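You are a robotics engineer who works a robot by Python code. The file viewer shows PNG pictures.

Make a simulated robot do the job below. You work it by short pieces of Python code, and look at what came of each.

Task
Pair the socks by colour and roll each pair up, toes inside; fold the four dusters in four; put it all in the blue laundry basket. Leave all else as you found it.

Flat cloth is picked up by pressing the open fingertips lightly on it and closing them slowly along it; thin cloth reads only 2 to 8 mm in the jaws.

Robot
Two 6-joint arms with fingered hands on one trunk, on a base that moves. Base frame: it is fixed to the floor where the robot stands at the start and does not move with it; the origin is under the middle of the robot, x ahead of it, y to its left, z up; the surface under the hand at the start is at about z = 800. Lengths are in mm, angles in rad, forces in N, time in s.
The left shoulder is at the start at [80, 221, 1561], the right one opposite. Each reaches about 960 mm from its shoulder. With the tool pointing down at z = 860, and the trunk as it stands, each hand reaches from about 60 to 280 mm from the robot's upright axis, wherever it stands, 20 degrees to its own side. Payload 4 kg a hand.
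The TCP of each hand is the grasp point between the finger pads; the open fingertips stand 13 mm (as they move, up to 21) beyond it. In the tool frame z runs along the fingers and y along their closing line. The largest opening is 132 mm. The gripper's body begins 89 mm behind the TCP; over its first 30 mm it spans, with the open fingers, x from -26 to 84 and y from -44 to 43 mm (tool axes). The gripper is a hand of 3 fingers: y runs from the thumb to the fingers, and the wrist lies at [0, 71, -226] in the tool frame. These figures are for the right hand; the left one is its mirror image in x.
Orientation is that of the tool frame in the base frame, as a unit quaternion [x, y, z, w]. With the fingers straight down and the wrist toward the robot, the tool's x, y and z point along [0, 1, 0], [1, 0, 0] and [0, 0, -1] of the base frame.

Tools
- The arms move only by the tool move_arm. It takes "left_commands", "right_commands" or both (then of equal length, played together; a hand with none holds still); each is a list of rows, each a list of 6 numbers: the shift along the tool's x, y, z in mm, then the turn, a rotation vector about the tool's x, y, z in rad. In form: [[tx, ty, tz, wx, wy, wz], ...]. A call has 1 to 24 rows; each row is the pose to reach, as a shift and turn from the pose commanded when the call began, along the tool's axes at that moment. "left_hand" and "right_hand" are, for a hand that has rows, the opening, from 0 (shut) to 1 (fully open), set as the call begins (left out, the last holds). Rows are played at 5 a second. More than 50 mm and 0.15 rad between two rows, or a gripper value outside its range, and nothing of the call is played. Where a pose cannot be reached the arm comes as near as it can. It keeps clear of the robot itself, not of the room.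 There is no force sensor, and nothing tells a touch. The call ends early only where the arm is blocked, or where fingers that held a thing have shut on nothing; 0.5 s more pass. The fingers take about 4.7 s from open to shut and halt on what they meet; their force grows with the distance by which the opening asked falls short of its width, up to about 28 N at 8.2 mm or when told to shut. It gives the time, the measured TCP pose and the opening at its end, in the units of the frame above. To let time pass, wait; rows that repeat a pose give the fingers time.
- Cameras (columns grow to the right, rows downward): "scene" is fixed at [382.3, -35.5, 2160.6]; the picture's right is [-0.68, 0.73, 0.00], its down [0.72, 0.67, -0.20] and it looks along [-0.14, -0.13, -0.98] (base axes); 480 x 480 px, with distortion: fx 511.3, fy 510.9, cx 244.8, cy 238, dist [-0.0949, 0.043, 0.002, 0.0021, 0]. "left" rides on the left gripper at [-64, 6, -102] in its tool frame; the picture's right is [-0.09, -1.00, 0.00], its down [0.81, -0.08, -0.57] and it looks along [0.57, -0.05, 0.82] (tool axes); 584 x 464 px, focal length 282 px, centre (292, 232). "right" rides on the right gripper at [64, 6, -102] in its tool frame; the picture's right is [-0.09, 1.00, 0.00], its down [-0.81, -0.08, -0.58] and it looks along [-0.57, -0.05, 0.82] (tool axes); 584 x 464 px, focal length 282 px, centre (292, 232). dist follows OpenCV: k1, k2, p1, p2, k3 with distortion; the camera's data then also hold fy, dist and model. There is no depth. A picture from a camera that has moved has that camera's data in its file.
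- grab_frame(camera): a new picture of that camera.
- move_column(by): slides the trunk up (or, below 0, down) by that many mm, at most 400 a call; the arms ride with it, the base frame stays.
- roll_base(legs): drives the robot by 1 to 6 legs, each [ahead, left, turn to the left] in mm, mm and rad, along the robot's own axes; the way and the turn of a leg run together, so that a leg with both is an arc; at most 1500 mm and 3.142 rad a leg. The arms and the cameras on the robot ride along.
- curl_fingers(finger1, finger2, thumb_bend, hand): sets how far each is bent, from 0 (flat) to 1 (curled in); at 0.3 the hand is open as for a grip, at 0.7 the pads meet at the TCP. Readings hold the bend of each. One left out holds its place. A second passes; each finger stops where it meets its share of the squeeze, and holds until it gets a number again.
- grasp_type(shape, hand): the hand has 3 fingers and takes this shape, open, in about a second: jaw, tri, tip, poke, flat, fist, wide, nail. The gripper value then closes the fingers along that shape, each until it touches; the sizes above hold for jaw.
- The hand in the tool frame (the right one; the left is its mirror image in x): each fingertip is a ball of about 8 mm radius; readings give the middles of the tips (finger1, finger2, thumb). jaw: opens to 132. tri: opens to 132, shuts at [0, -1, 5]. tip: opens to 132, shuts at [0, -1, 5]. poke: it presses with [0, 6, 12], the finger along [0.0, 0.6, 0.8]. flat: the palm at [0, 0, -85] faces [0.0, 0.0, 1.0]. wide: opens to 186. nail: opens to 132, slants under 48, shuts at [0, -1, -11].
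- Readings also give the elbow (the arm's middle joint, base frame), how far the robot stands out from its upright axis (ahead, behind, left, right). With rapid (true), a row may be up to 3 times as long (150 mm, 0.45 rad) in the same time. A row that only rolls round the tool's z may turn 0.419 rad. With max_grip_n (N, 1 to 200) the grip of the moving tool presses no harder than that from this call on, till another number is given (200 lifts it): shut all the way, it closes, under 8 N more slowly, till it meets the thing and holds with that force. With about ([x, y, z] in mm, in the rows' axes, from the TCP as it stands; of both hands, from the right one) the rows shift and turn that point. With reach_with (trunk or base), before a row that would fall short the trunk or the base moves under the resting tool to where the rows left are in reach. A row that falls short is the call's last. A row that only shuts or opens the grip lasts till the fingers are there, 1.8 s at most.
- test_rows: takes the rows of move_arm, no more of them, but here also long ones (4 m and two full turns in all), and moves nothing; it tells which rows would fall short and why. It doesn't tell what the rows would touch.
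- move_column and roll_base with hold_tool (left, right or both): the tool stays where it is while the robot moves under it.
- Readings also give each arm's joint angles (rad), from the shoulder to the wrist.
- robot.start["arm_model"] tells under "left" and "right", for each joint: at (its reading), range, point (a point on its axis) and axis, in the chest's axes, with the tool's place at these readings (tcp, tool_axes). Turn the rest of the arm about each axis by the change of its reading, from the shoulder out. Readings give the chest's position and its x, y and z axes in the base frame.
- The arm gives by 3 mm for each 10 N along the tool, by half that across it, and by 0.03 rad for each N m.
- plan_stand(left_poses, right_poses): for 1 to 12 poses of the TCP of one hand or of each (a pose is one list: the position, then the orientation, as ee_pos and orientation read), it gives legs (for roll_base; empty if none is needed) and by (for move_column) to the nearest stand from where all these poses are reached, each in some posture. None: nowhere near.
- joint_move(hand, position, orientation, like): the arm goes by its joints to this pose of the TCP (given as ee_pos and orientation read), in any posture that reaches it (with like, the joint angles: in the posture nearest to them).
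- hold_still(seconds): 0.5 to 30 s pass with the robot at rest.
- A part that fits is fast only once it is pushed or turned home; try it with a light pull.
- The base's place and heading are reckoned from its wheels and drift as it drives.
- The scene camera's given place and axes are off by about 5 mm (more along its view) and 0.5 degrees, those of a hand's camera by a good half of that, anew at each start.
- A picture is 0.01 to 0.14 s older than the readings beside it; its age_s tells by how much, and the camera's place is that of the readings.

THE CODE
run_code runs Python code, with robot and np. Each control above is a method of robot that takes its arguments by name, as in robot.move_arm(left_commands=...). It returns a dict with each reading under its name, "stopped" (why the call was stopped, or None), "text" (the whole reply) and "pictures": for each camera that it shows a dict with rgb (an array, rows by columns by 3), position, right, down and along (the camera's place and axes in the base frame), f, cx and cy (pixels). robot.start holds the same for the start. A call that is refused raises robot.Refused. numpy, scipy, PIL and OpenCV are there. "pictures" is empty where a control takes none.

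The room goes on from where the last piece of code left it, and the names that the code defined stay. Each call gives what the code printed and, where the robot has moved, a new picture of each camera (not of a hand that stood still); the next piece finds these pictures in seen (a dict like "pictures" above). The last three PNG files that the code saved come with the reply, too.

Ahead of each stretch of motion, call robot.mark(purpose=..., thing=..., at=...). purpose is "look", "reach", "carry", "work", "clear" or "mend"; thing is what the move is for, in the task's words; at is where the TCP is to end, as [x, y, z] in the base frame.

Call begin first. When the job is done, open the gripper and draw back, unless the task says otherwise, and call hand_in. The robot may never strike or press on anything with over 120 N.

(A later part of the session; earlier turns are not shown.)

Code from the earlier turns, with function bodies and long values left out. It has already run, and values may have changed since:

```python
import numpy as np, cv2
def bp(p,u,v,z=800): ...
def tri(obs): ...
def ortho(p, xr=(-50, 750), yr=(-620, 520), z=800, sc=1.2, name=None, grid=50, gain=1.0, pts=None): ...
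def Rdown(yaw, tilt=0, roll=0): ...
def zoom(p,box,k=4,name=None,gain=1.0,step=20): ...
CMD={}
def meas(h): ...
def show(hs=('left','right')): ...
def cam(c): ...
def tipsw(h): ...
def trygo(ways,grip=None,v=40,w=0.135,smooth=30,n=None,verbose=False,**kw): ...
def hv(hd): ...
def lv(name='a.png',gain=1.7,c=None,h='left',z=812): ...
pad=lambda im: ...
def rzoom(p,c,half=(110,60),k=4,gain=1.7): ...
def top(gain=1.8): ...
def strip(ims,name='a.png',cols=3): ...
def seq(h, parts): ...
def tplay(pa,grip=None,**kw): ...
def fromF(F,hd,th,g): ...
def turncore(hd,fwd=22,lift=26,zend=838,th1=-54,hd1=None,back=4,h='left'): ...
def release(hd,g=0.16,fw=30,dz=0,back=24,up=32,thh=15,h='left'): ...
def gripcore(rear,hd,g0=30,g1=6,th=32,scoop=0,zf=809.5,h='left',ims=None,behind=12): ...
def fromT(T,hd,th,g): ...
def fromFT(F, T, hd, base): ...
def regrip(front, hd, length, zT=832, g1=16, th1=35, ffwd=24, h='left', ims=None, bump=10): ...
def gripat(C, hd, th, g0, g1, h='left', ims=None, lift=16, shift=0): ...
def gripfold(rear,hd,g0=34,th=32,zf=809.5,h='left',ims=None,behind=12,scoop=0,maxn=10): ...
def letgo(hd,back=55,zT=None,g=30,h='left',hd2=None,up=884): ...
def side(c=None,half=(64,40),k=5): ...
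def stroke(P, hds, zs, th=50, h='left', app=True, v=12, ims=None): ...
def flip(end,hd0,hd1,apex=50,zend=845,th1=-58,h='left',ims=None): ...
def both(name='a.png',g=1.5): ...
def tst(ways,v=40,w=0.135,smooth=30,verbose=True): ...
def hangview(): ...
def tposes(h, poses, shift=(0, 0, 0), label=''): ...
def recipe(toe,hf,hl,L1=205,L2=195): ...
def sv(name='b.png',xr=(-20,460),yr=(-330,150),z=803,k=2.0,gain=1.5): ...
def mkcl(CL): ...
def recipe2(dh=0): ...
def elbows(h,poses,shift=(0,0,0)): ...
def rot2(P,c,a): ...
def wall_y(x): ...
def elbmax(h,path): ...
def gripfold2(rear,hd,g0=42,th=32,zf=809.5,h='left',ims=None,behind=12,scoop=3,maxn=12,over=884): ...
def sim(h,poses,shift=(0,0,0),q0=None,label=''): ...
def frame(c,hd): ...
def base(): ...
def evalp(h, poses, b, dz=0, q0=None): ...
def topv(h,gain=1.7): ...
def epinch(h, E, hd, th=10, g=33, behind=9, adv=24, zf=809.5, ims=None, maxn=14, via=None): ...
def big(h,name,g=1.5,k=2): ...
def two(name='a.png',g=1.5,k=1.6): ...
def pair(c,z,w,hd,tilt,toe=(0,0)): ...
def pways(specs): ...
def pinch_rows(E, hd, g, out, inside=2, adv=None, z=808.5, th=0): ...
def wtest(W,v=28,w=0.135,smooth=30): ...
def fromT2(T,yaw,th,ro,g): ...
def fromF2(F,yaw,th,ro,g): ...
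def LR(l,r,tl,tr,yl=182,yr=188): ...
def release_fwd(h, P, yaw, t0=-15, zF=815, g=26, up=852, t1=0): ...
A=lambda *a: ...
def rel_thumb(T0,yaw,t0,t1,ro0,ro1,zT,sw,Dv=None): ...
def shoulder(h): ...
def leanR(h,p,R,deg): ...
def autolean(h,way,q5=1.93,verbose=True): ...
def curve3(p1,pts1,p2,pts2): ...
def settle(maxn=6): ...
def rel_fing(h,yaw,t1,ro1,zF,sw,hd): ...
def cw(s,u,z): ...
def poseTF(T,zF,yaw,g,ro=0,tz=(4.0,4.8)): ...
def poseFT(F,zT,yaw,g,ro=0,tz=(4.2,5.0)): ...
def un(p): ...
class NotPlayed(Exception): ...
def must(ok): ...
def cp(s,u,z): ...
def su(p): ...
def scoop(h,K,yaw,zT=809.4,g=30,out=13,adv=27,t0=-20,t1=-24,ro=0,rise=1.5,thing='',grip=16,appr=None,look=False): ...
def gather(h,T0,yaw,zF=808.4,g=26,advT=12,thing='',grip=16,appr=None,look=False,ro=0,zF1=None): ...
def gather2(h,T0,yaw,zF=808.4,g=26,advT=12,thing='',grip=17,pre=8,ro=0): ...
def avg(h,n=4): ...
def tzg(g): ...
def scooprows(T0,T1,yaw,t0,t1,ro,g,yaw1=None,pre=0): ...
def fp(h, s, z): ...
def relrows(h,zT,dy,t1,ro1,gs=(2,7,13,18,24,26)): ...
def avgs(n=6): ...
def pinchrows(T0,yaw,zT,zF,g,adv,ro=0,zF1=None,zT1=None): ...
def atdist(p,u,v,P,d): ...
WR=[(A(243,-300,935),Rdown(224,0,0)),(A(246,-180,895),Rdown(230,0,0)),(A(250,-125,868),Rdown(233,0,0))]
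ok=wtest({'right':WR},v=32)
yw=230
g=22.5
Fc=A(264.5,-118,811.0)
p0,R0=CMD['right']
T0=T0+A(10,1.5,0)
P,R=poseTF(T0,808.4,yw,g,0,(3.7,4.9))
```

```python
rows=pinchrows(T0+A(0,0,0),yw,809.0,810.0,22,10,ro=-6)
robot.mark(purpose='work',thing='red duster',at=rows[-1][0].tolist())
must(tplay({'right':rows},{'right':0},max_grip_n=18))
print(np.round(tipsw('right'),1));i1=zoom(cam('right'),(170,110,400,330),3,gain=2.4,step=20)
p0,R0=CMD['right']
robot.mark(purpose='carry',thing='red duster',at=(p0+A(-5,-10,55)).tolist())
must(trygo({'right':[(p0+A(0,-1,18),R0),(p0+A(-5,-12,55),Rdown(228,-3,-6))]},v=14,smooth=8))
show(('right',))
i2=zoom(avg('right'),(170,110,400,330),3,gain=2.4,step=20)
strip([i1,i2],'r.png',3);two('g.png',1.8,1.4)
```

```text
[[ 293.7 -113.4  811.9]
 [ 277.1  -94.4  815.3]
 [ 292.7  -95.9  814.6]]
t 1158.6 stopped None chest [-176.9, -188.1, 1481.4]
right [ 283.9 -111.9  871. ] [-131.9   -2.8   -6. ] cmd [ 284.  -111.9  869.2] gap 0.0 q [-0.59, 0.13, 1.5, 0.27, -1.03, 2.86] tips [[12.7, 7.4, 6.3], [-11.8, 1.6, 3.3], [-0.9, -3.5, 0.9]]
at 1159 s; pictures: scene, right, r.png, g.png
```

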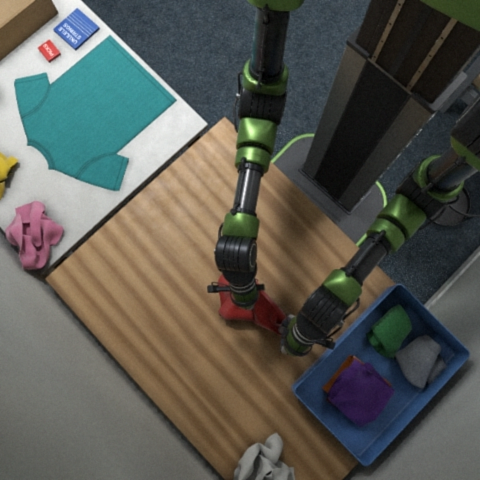

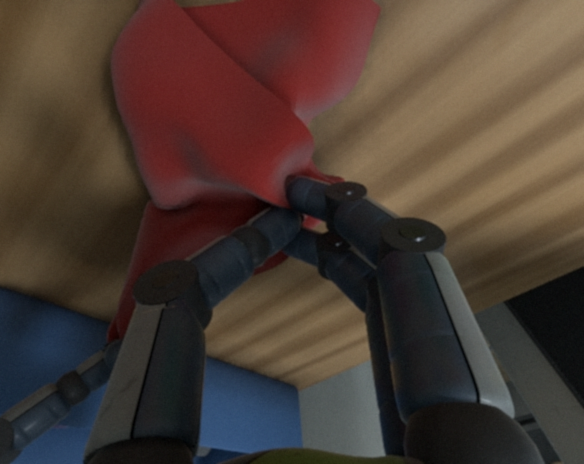

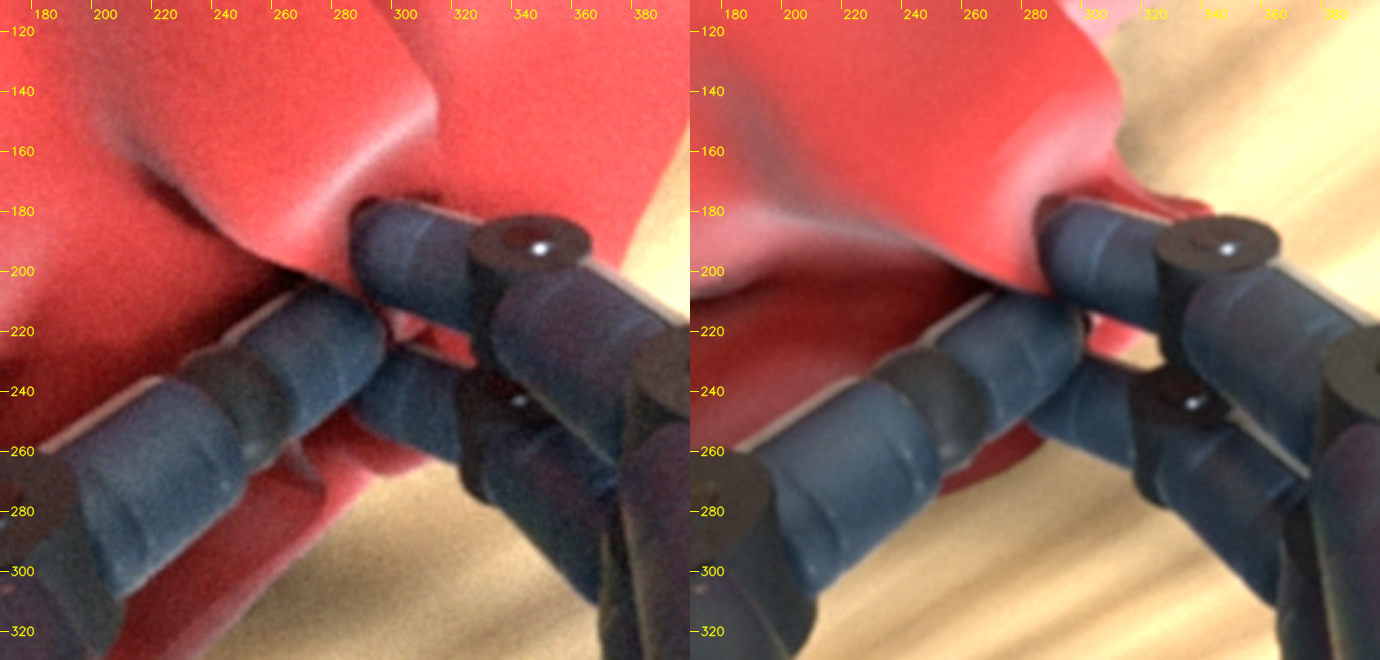

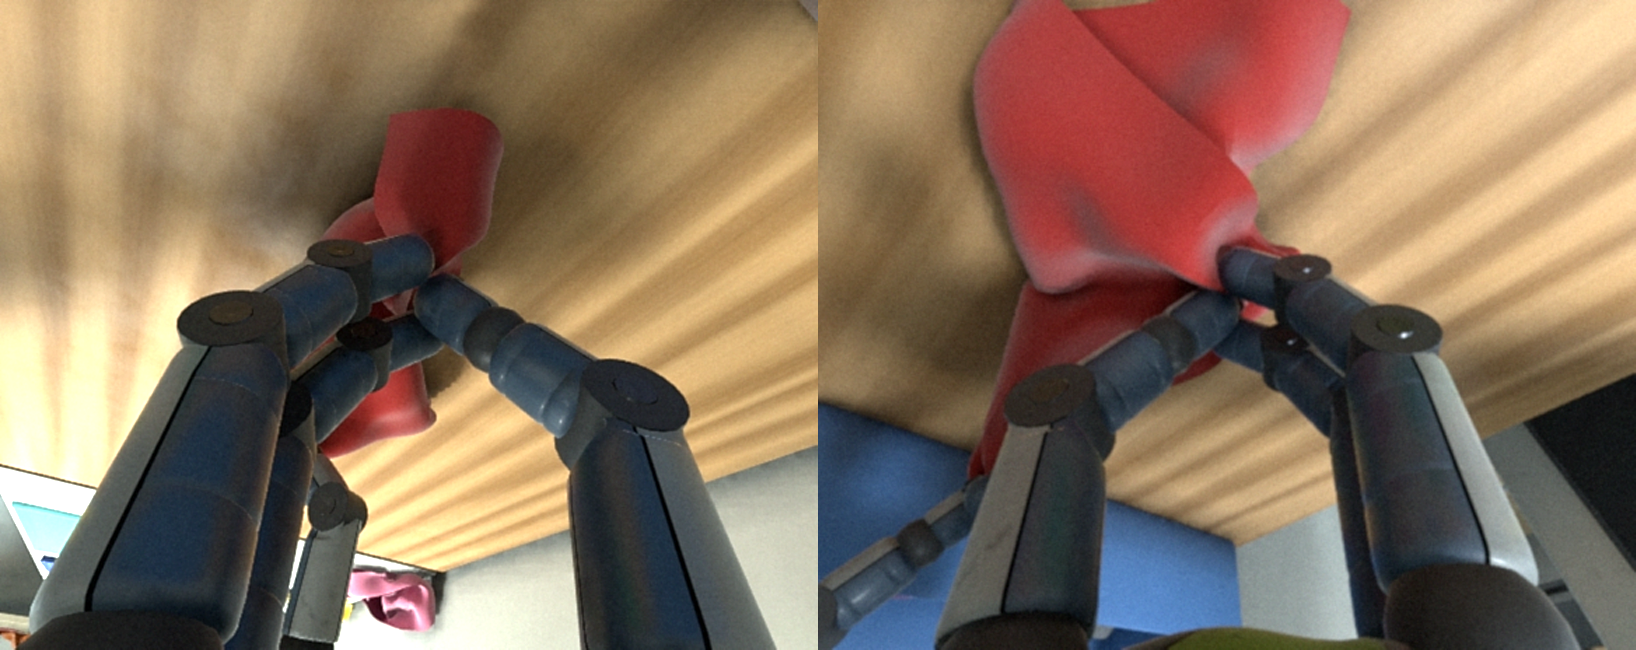

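```python
must(trygo({'right':[(A(281,-135,930),Rdown(226,-6,-6))]},v=16,smooth=8))
show(('right',));two('g.png',1.8,1.5)
sv('b.png',xr=(160,440),yr=(-300,60),k=2.6,gain=1.7)
```

```text
t 1160.3 stopped None chest [-176.7, -188.1, 1481.4]
right [ 280.8 -134.6  931.7] [-134.    -6.1   -6.1] cmd [ 281. -135.  930.] gap 0.0 q [-0.56, 0.13, 1.69, 0.23, -1.26, 2.93] tips [[12.7, 7.4, 6.3], [-11.8, 1.6, 3.3], [-0.9, -3.5, 0.9]]
at 1161 s; pictures: scene, right, g.png, b.png
```

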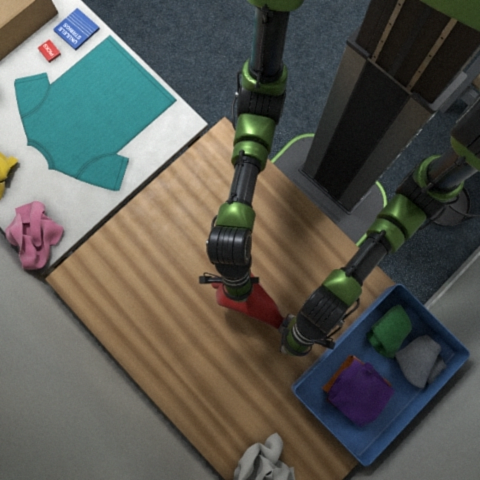

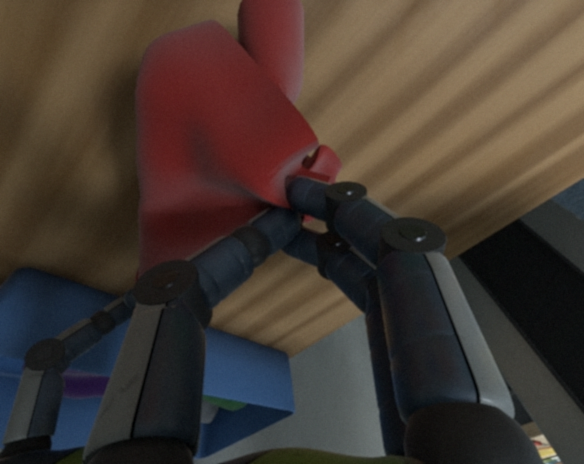

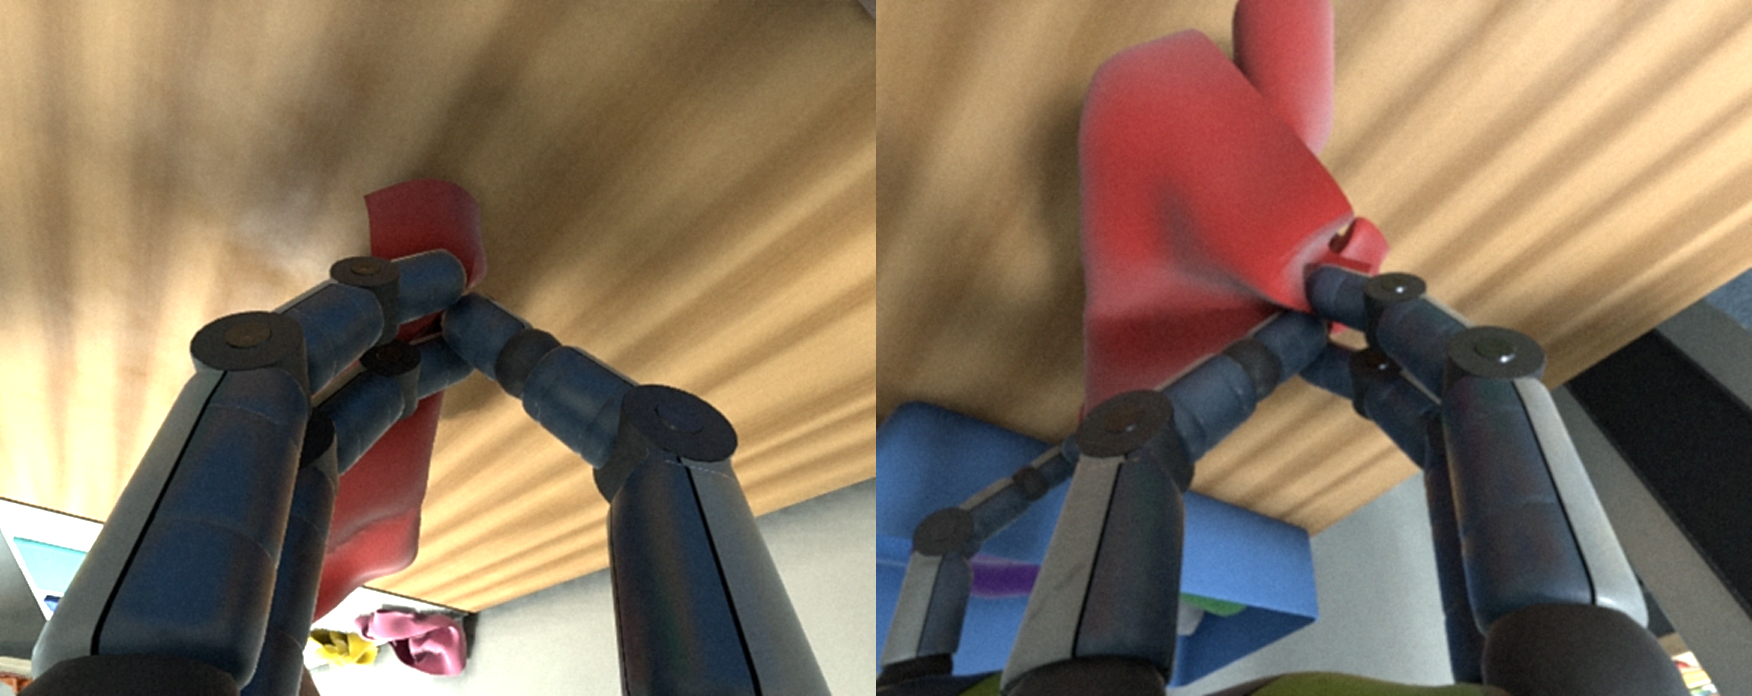

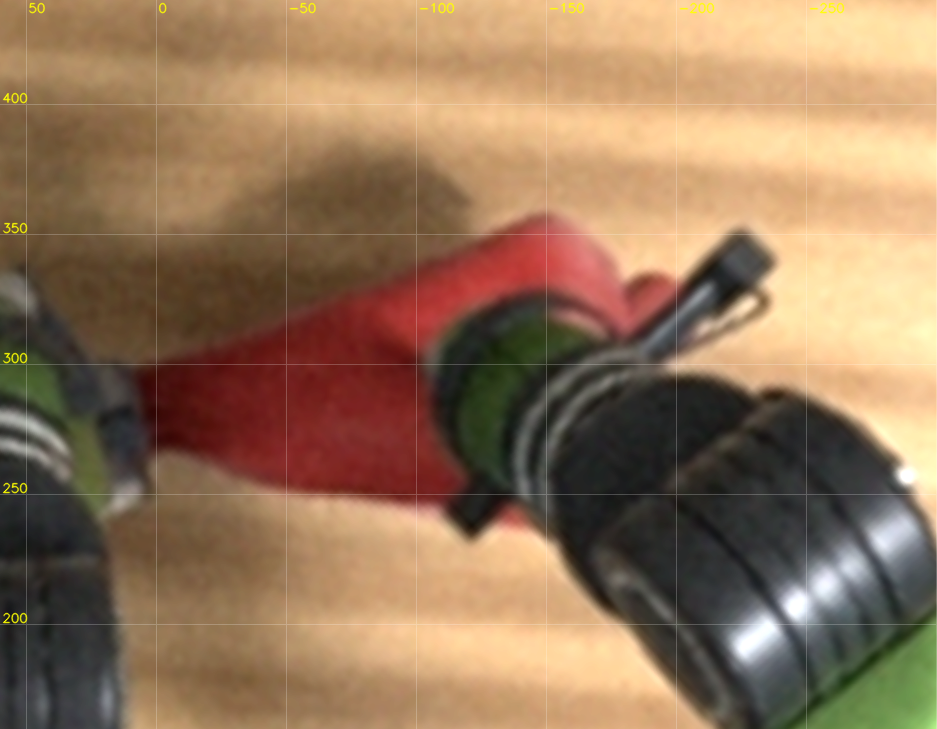

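```python
pl=avg('left');pr=avg('right')
a=zoom(pr,(200,0,380,270),4,gain=2.6,step=20)
b=zoom(pl,(210,110,370,464),3,gain=3.0,step=20)
strip([a,b],'u.png',2)
```

```text
at 1161 s; pictures: u.png
```

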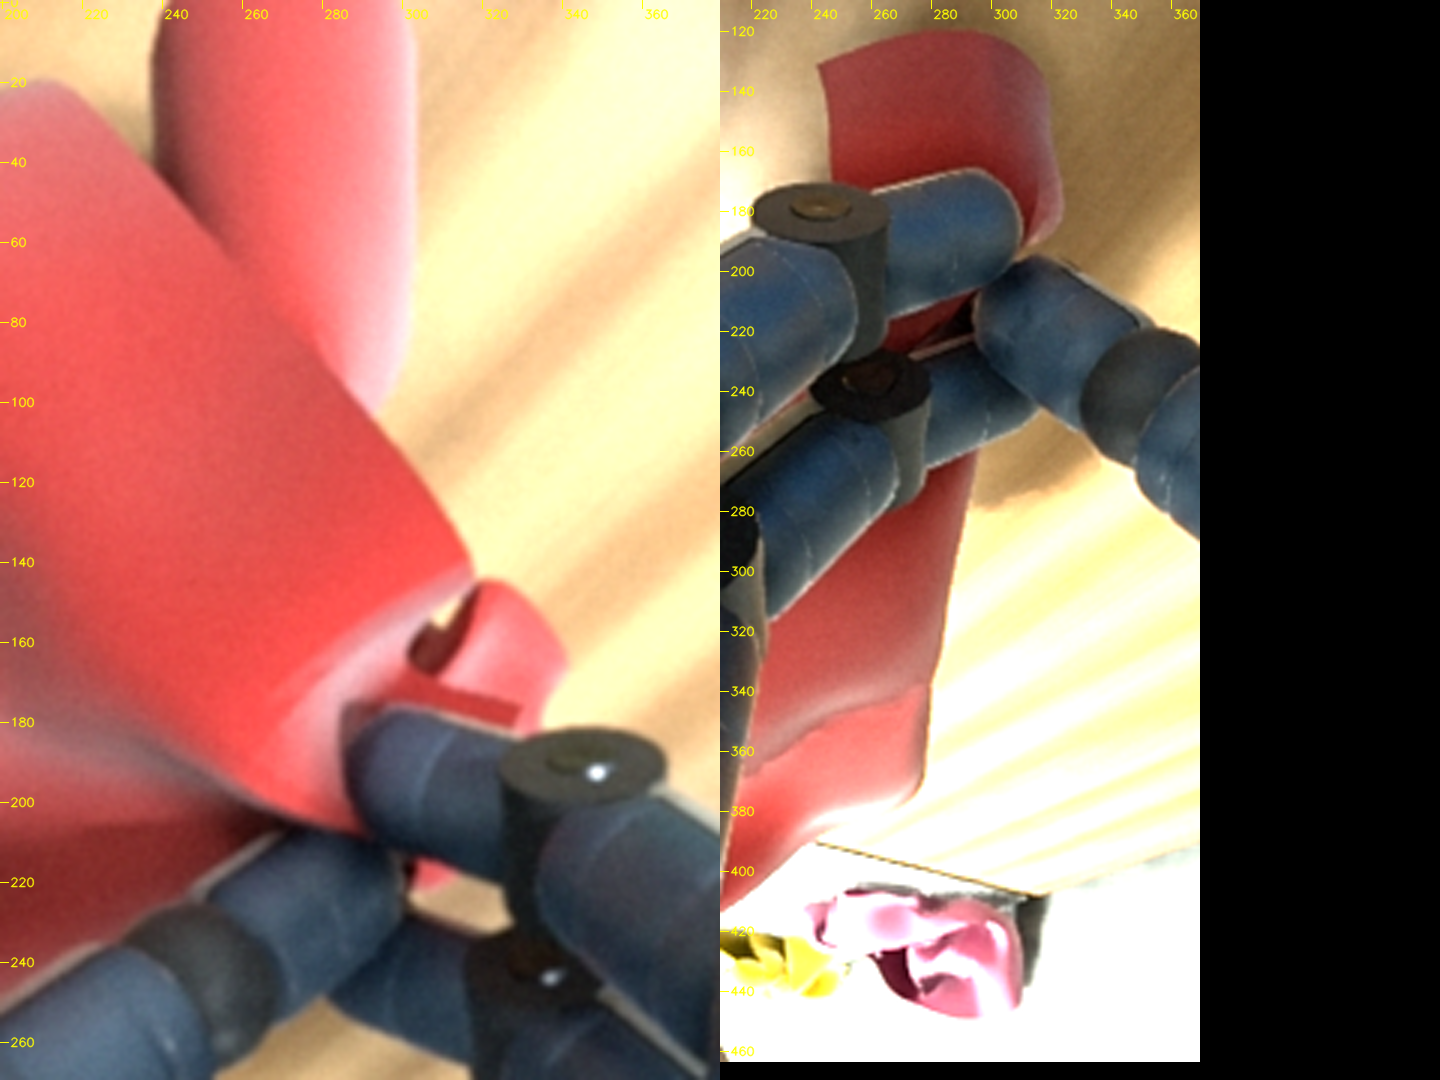

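```python
p0,R0=CMD['right']
rows=[(p0,R0)]*2+[(p0+A(0,-6*k,-3*k),R0) for k in range(1,6)]
robot.mark(purpose='mend',thing='red duster',at=rows[-1][0].tolist())
ok=tplay({'right':rows},{'right':0},max_grip_n=3)
show();two('g.png',1.8,1.5)
```

```text
t 1162.6 stopped None chest [-176.9, -188.4, 1481.4]
left [295.3  22.8 885.6] [-158.2   -2.9   10.3] cmd [295.  22. 885.] gap 0.0 q [0.02, -0.16, 1.86, -0.1, -1.04, -2.69] tips [[-12.5, 4.9, 5.6], [12.2, -2.8, 3.8], [-0.2, -6.6, 1.6]]
right [ 280.9 -165.1  916.6] [-134.    -6.1   -6.1] cmd [ 281. -165.  915.] gap 0.0 q [-0.5, 0.09, 1.7, 0.26, -1.25, 2.86] tips [[12.0, 3.6, 5.2], [-11.4, 2.6, 5.0], [-0.4, -4.7, 3.8]]
at 1163 s; pictures: scene, right, g.png
```

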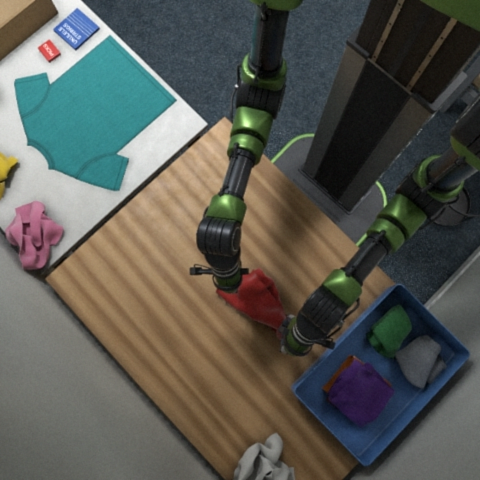

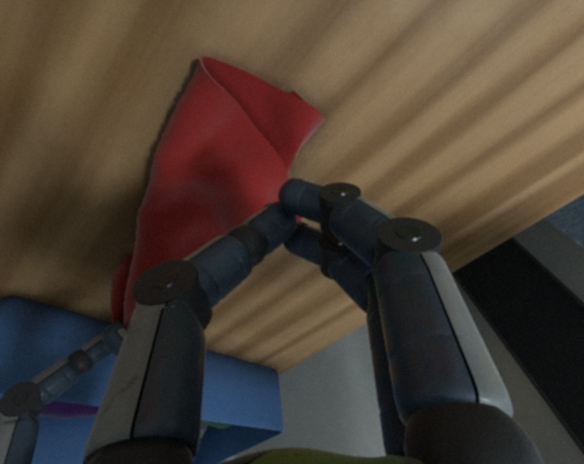

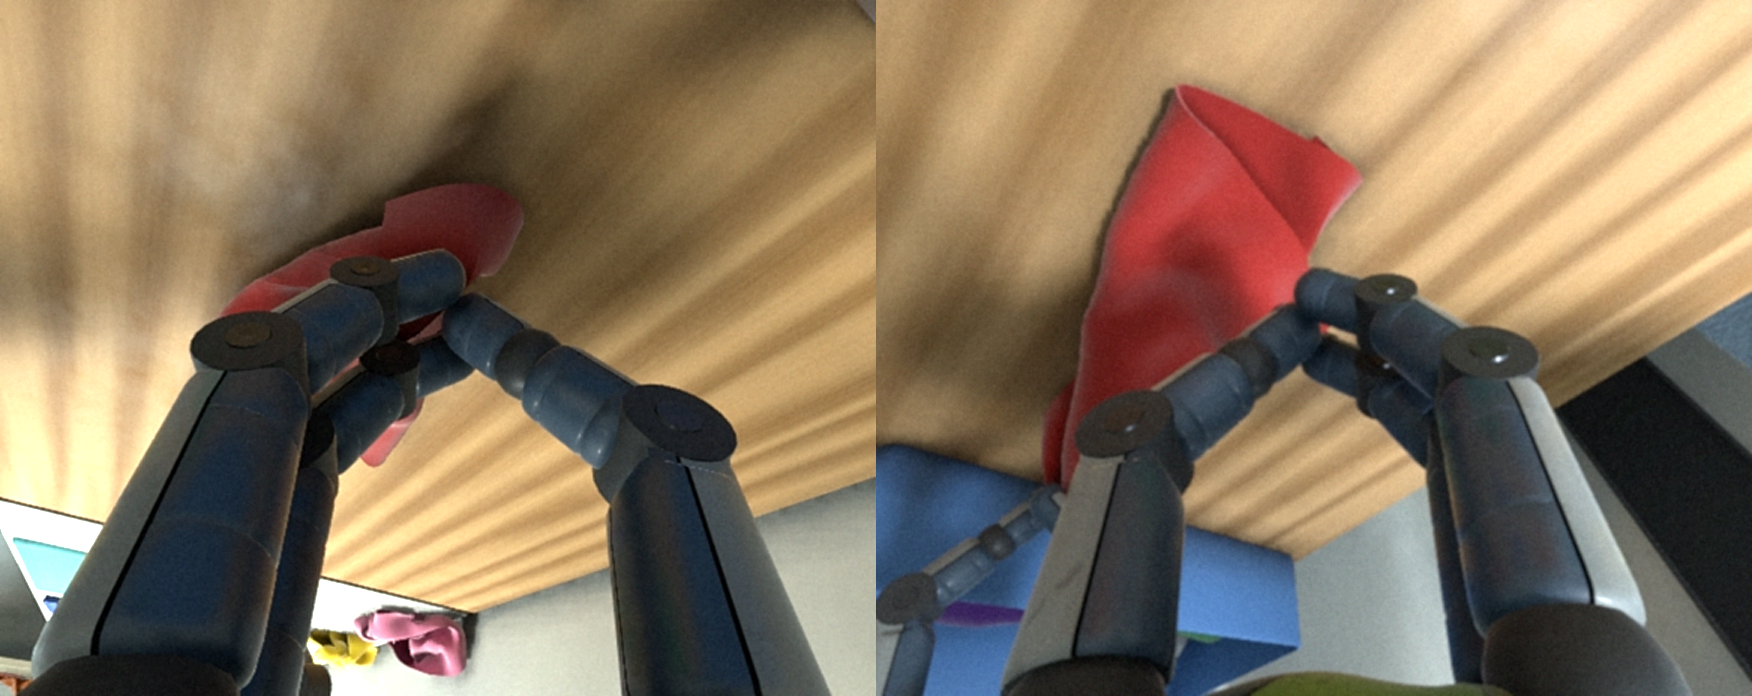

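```python
way=[(A(298,-20,960),Rdown(218,-8,10)),(A(302,-90,1050),Rdown(245,-18,12)),(A(305,-160,1125),Rdown(272,-25,16))]
way=autolean('left',way)
WR=[(A(290,-260,925),Rdown(216,-2,-10)),(A(305,-360,920),Rdown(205,0,-22))]
ok=wtest({'left':way,'right':WR},v=26)
if ok:
    robot.mark(purpose='mend',thing='red duster',at=way[-1][0].tolist())
    must(trygo({'left':way,'right':WR},{'right':44/132},v=26));settle(10);show()
    two('g.png',1.8,1.5);sv('b.png',xr=(120,560),yr=(-440,60),k=2,gain=1.6)
```

```text
left leans [0, 2, 20] [[-142.0, -8.0, 10.0], [-115.6, -17.7, 14.1], [-98.3, -32.8, 37.1]]
left n 14 err 0.0@1 margin 0.09 dq 0.16 step 25 0.129 zmin 898 wrist xmax 252 ymax 27 zmin 1124 qend [-0.46, -0.01, 2.34, -0.37, -1.9, -1.06]
right n 14 err 0.2@0 margin 0.16 dq 0.06 step 15 0.043 zmin 916 wrist xmax 277 ymax -226 zmin 1129 qend [0.15, 0.0, 1.74, 0.66, -1.32, 2.67]
    ['every row is in reach'] (312, array([-107.,   34., 1104.]))
settle 5 0
t 1169.0 stopped None chest [-176.8, -189.4, 1481.4]
left [ 304.7 -160.4 1125.7] [-98.5 -33.   37.3] cmd [ 305. -160. 1125.] gap 0.0 q [-0.45, -0.02, 2.36, -0.36, -1.9, -1.06] tips [[-12.3, 4.3, 4.9], [12.2, -2.8, 3.8], [-0.2, -6.6, 1.6]]
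right [ 305.5 -360.5  921.2] [-1.548e+02  1.000e-01 -2.200e+01] cmd [ 305. -360.  920.] gap 43.2 q [0.14, -0.0, 1.75, 0.66, -1.33, 2.67] tips [[12.1, 29.9, 5.3], [-12.4, 29.8, 5.0], [0.5, -30.9, 3.4]]
at 1172 s; pictures: scene, right, left, g.png, b.png
```

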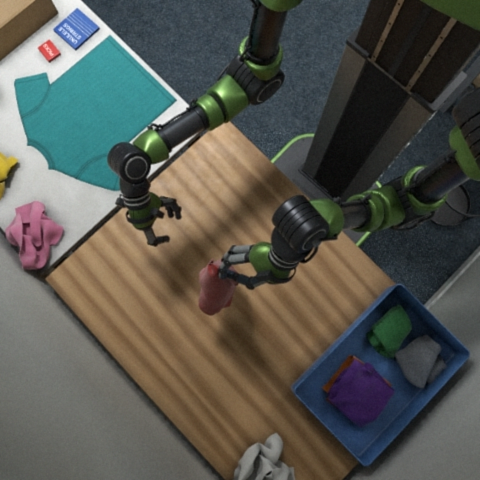

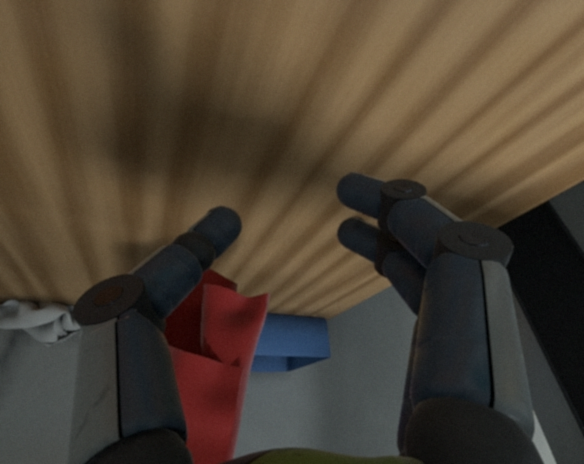

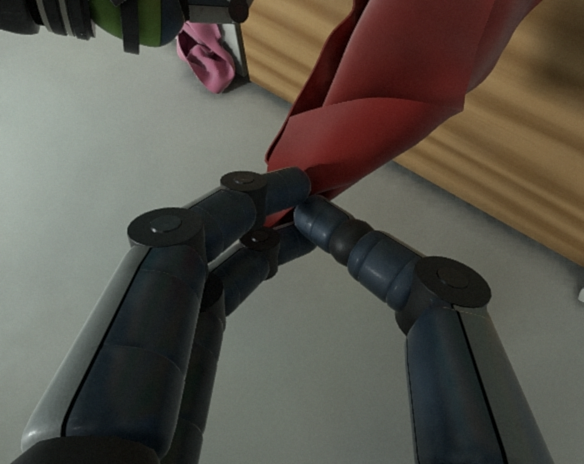

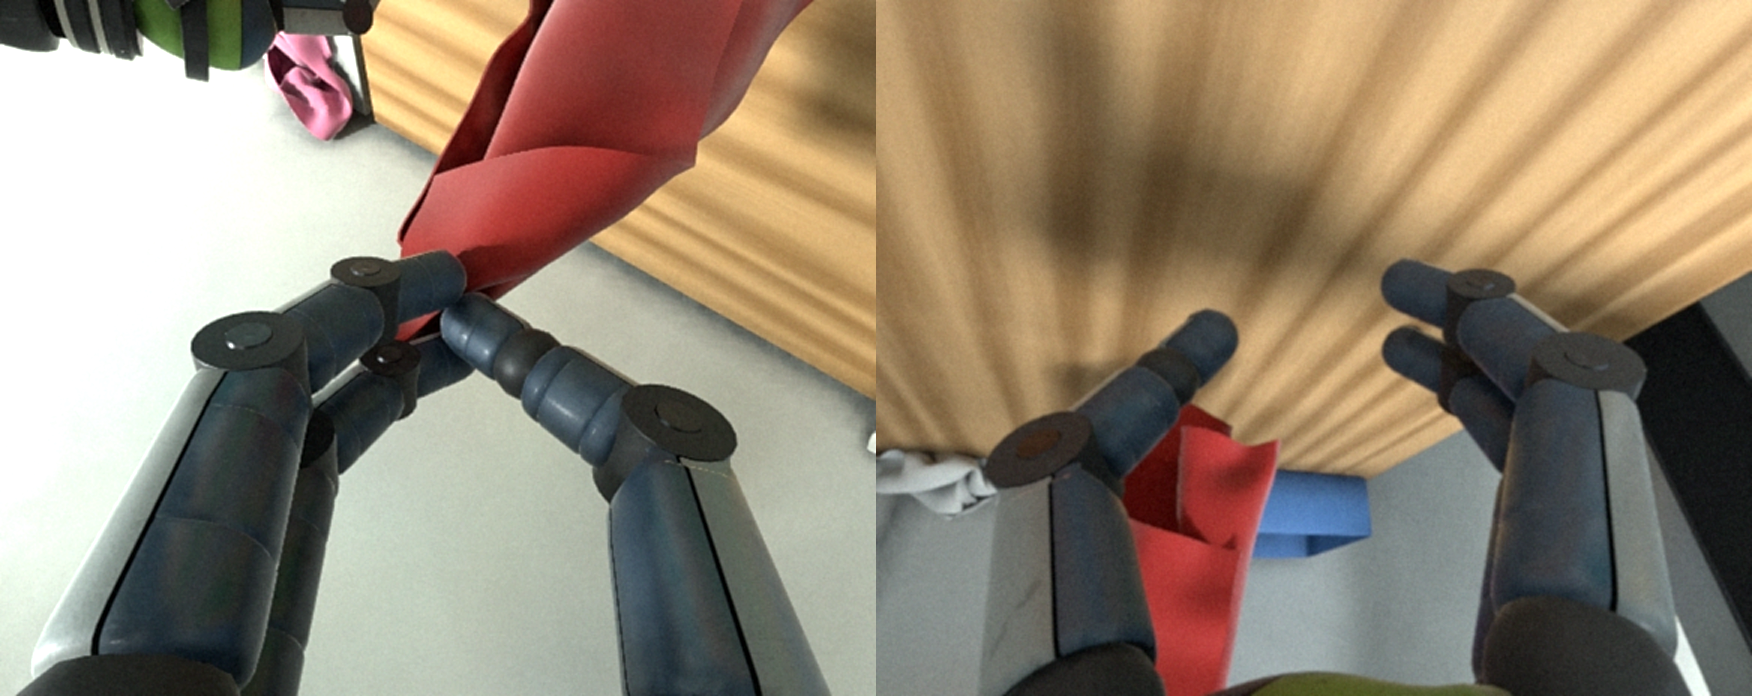

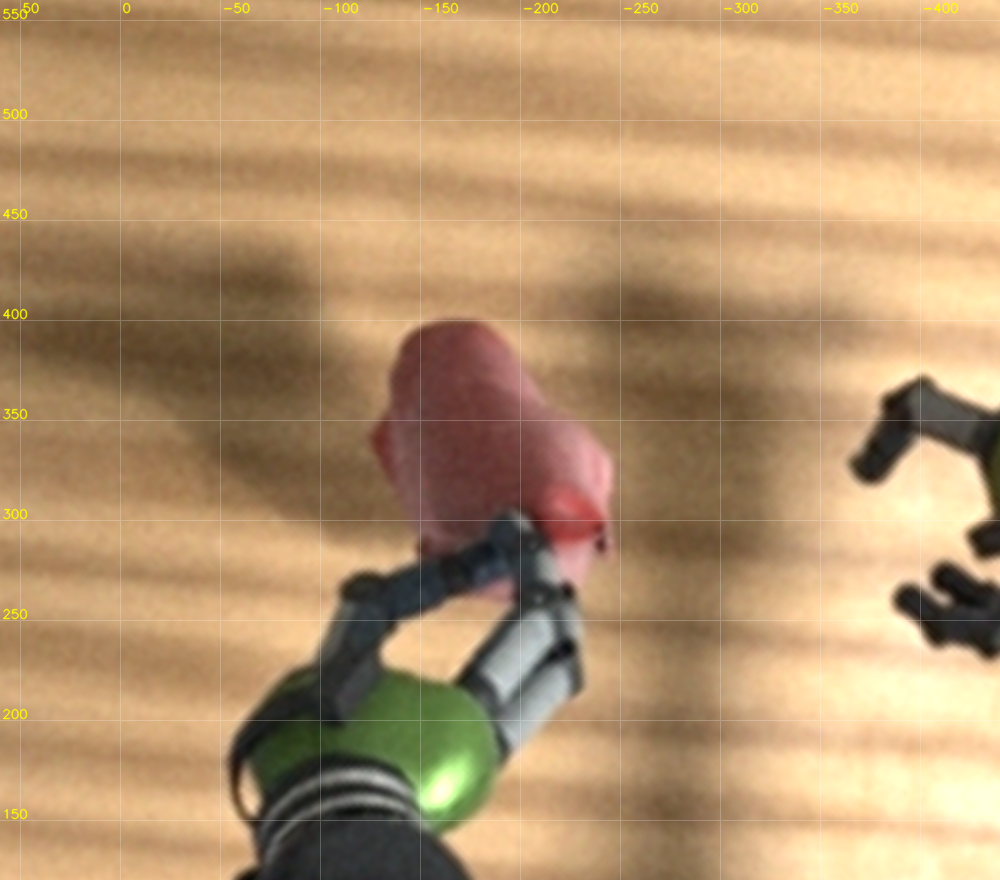

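```python
pl=avg('left');pr=avg('right');ps=avgs()
a=zoom(pr,(150,255,300,464),4,gain=2.4,step=20)
b=zoom(pl,(250,0,550,230),3,gain=2.4,step=20)
c=zoom(ps,(185,245,255,325),10,gain=1.8,step=10)
strip([a,b,c],'v.png',3)
Pn=meas('left')[0]
for uv in [(240,366),(268,294),(211,270),(204,284),(238,287)]: print(uv,[np.round(bp(pr,*uv,z)) for z in (820,860,890,920)])
```

```text
(240, 366) [array([ 98., 803., 820.]), array([155., 510., 860.]), array([198., 290., 890.]), array([240.,  70., 920.])]
(268, 294) [array([216., -13., 820.]), array([ 245., -116.,  860.]), array([ 267., -193.,  890.]), array([ 289., -270.,  920.])]
(211, 270) [array([318., -82., 820.]), array([ 324., -168.,  860.]), array([ 328., -233.,  890.]), array([ 332., -298.,  920.])]
(204, 284) [array([322., -29., 820.]), array([ 327., -128.,  860.]), array([ 330., -202.,  890.]), array([ 334., -276.,  920.])]
(238, 287) [array([270., -30., 820.]), array([ 287., -129.,  860.]), array([ 300., -203.,  890.]), array([ 312., -277.,  920.])]
at 1172 s; pictures: none, as the robot has not moved
```

View /workdir/runs/start0/v.png

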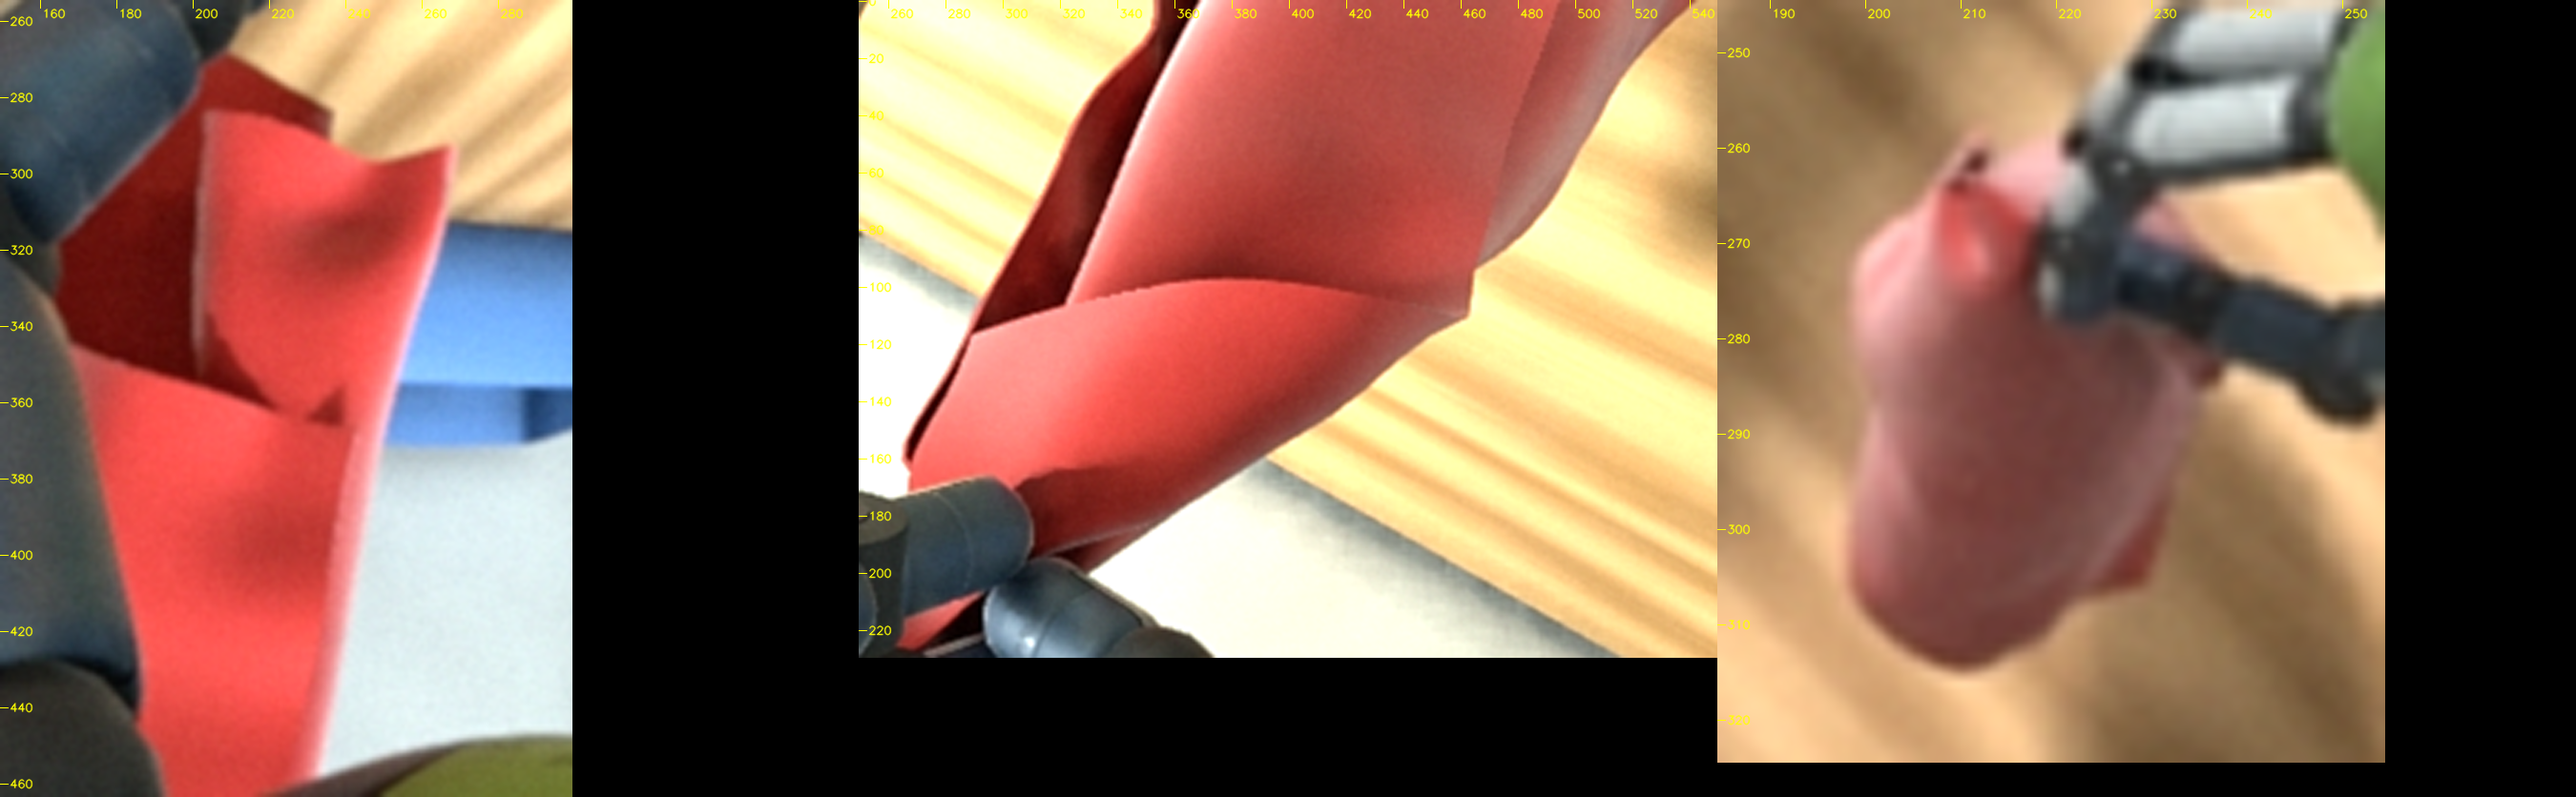

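```python
print(tri([(pr,240,366),(ps,211.5,258.5)]))
way=[(A(330,-250,1118),Rdown(245,-22,16)),(A(352,-335,1092),Rdown(222,-18,12)),(A(340,-325,1050),Rdown(216,-14,10)),(A(290,-262,975),Rdown(215,-8,10)),(A(222,-172,872),Rdown(215,-2,10))]
way=autolean('left',way)
WR=[(A(250,-430,935),Rdown(208,0,-12)),(A(190,-445,950),Rdown(212,0,-5))]
ok=wtest({'left':way,'right':WR},v=26)
```

```text
(array([ 294.94771816, -221.32086292,  959.90384795]), [array([2.5, 0.2]), array([-0.4,  0.7])])
left leans [12, 0, 0, 0, 0] [[-120.0, -23.2, 28.9], [-138.0, -18.0, 12.0], [-144.0, -14.0, 10.0], [-145.0, -8.0, 10.0], [-145.0, -2.0, 10.0]]
left n 20 err 0.2@19 margin 0.10 dq 0.14 step 26 0.135 zmin 872 wrist xmax 318 ymax -115 zmin 1097 qend [-0.7, -0.15, 1.81, -0.61, -1.35, -1.72]
right n 20 err 0.1@18 margin 0.34 dq 0.03 step 8 0.019 zmin 921 wrist xmax 273 ymax -468 zmin 1131 qend [0.35, -0.31, 2.17, 0.59, -1.46, 2.31]
    ['every row is in reach'] (300, array([-115.,   46., 1105.]))
at 1172 s; pictures: scene
```

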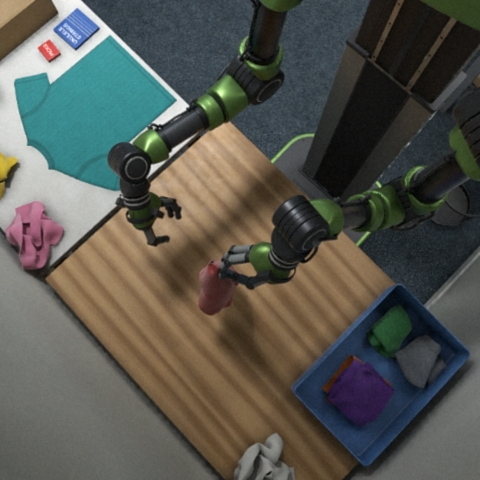

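```python
robot.mark(purpose='work',thing='red duster',at=way[-1][0].tolist())
must(trygo({'left':way,'right':WR},{'right':21/132},v=24));show()
two('g.png',1.8,1.5);ortho(avgs(),xr=(160,440),yr=(-460,-100),z=808,sc=2.6,grid=20,gain=1.7,name='b.png');
```

```text
t 1176.7 stopped None chest [-178.0, -189.3, 1481.4]
left [ 221.8 -171.7  872.7] [-145.2   -1.9   10. ] cmd [ 222. -172.  872.] gap 0.0 q [-0.7, -0.16, 1.82, -0.62, -1.35, -1.72] tips [[-12.3, 4.3, 4.9], [12.2, -2.8, 3.8], [-0.2, -6.6, 1.6]]
right [ 190.2 -444.6  950.9] [-147.8    0.3   -5.1] cmd [ 190. -445.  950.] gap 21.0 q [0.35, -0.32, 2.18, 0.59, -1.47, 2.31] tips [[12.5, 18.0, 6.2], [-11.4, 19.0, 5.0], [-0.3, -19.4, 4.2]]
at 1177 s; pictures: scene, right, left, g.png, b.png
```

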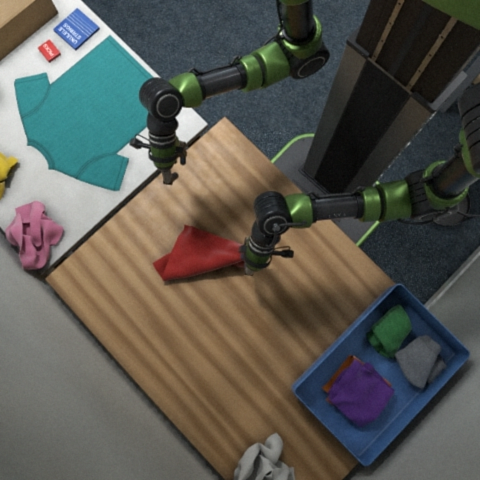

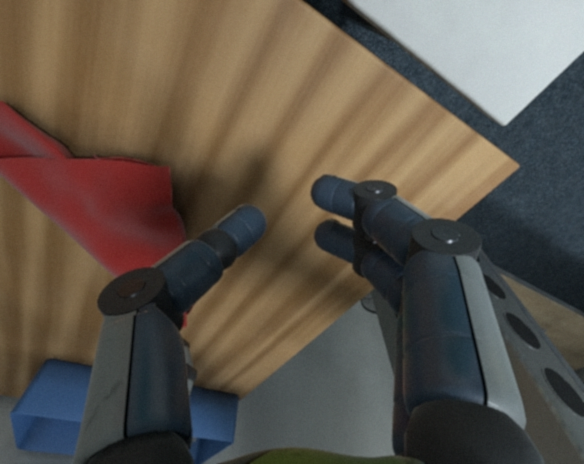

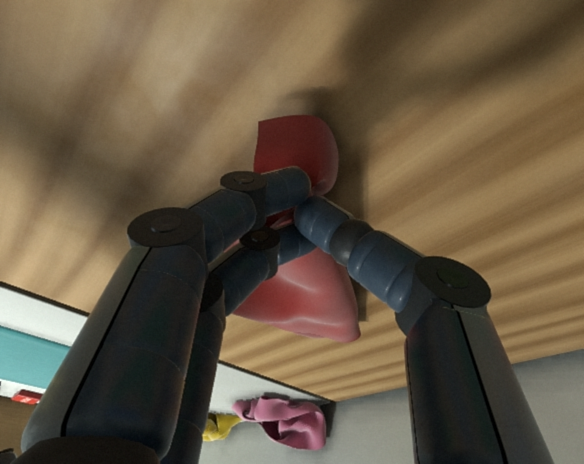

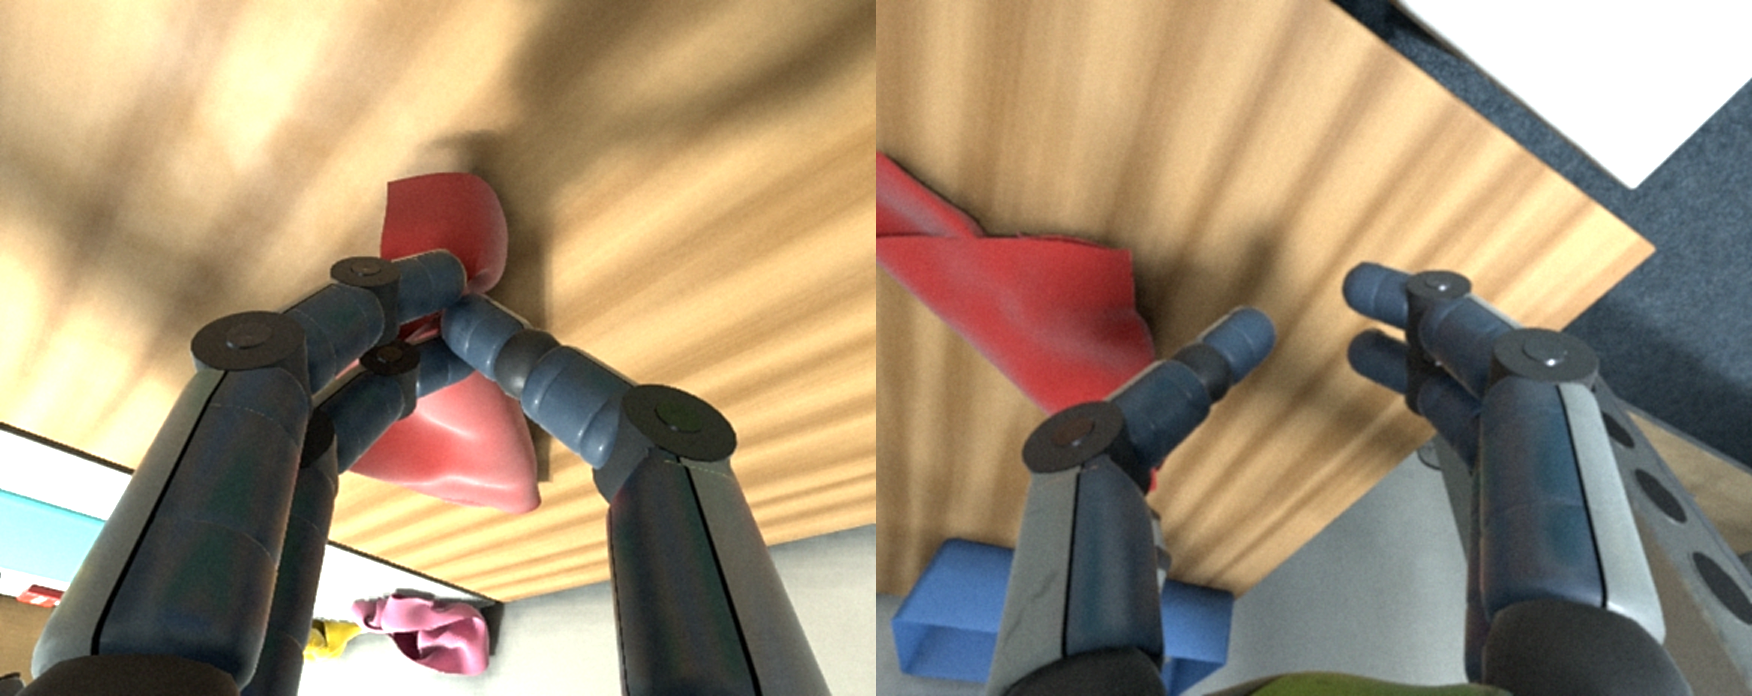

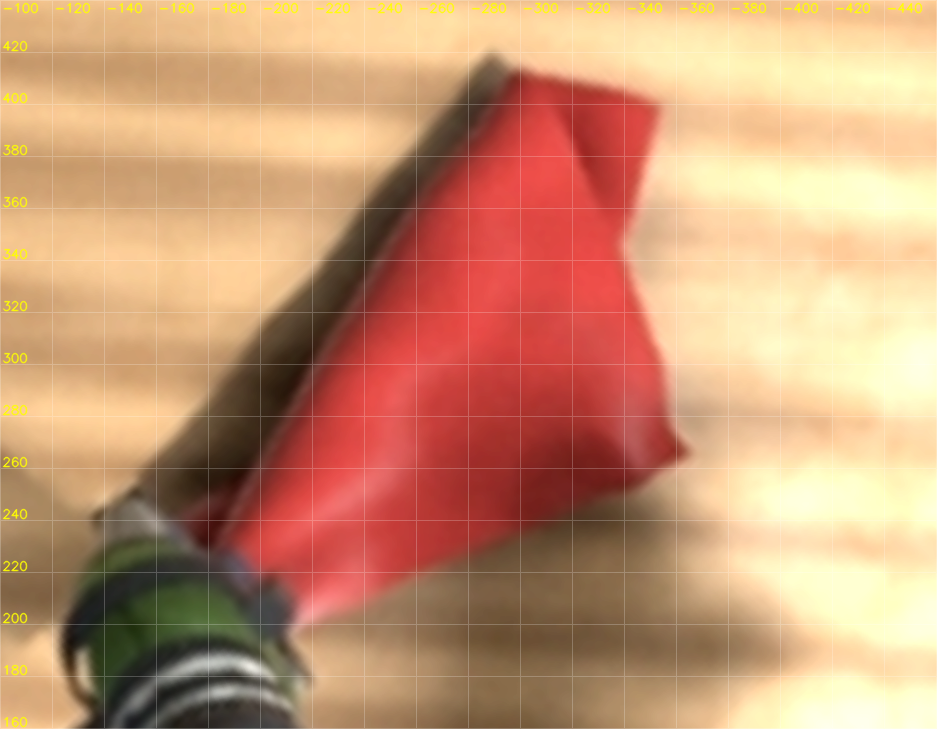

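```python
WR=[(A(235,-385,900),Rdown(208,0,-2)),(A(268,-340,852),Rdown(205,0,0))]
robot.mark(purpose='reach',thing='red duster',at=WR[-1][0].tolist())
must(trygo({'right':WR},v=28));show(('right',))
pr=avg('right');a=zoom(pr,(130,40,430,330),3,gain=2.2,step=20)
b=ortho(pr,xr=(200,360),yr=(-410,-240),z=806,sc=5.4,grid=20,gain=2.0,pts=tipsw('right')).astype(np.uint8)
strip([a,b],'w.png',2)
```

```text
t 1178.6 stopped None chest [-177.6, -189.2, 1481.4]
right [ 268.2 -338.9  853.5] [-155.     0.3   -0.2] cmd [ 268. -340.  852.] gap 21.0 q [-0.14, -0.2, 1.8, 0.24, -0.94, 2.76] tips [[12.5, 18.0, 6.2], [-11.4, 19.0, 5.0], [-0.3, -19.4, 4.2]]
at 1179 s; pictures: scene, right, w.png
```

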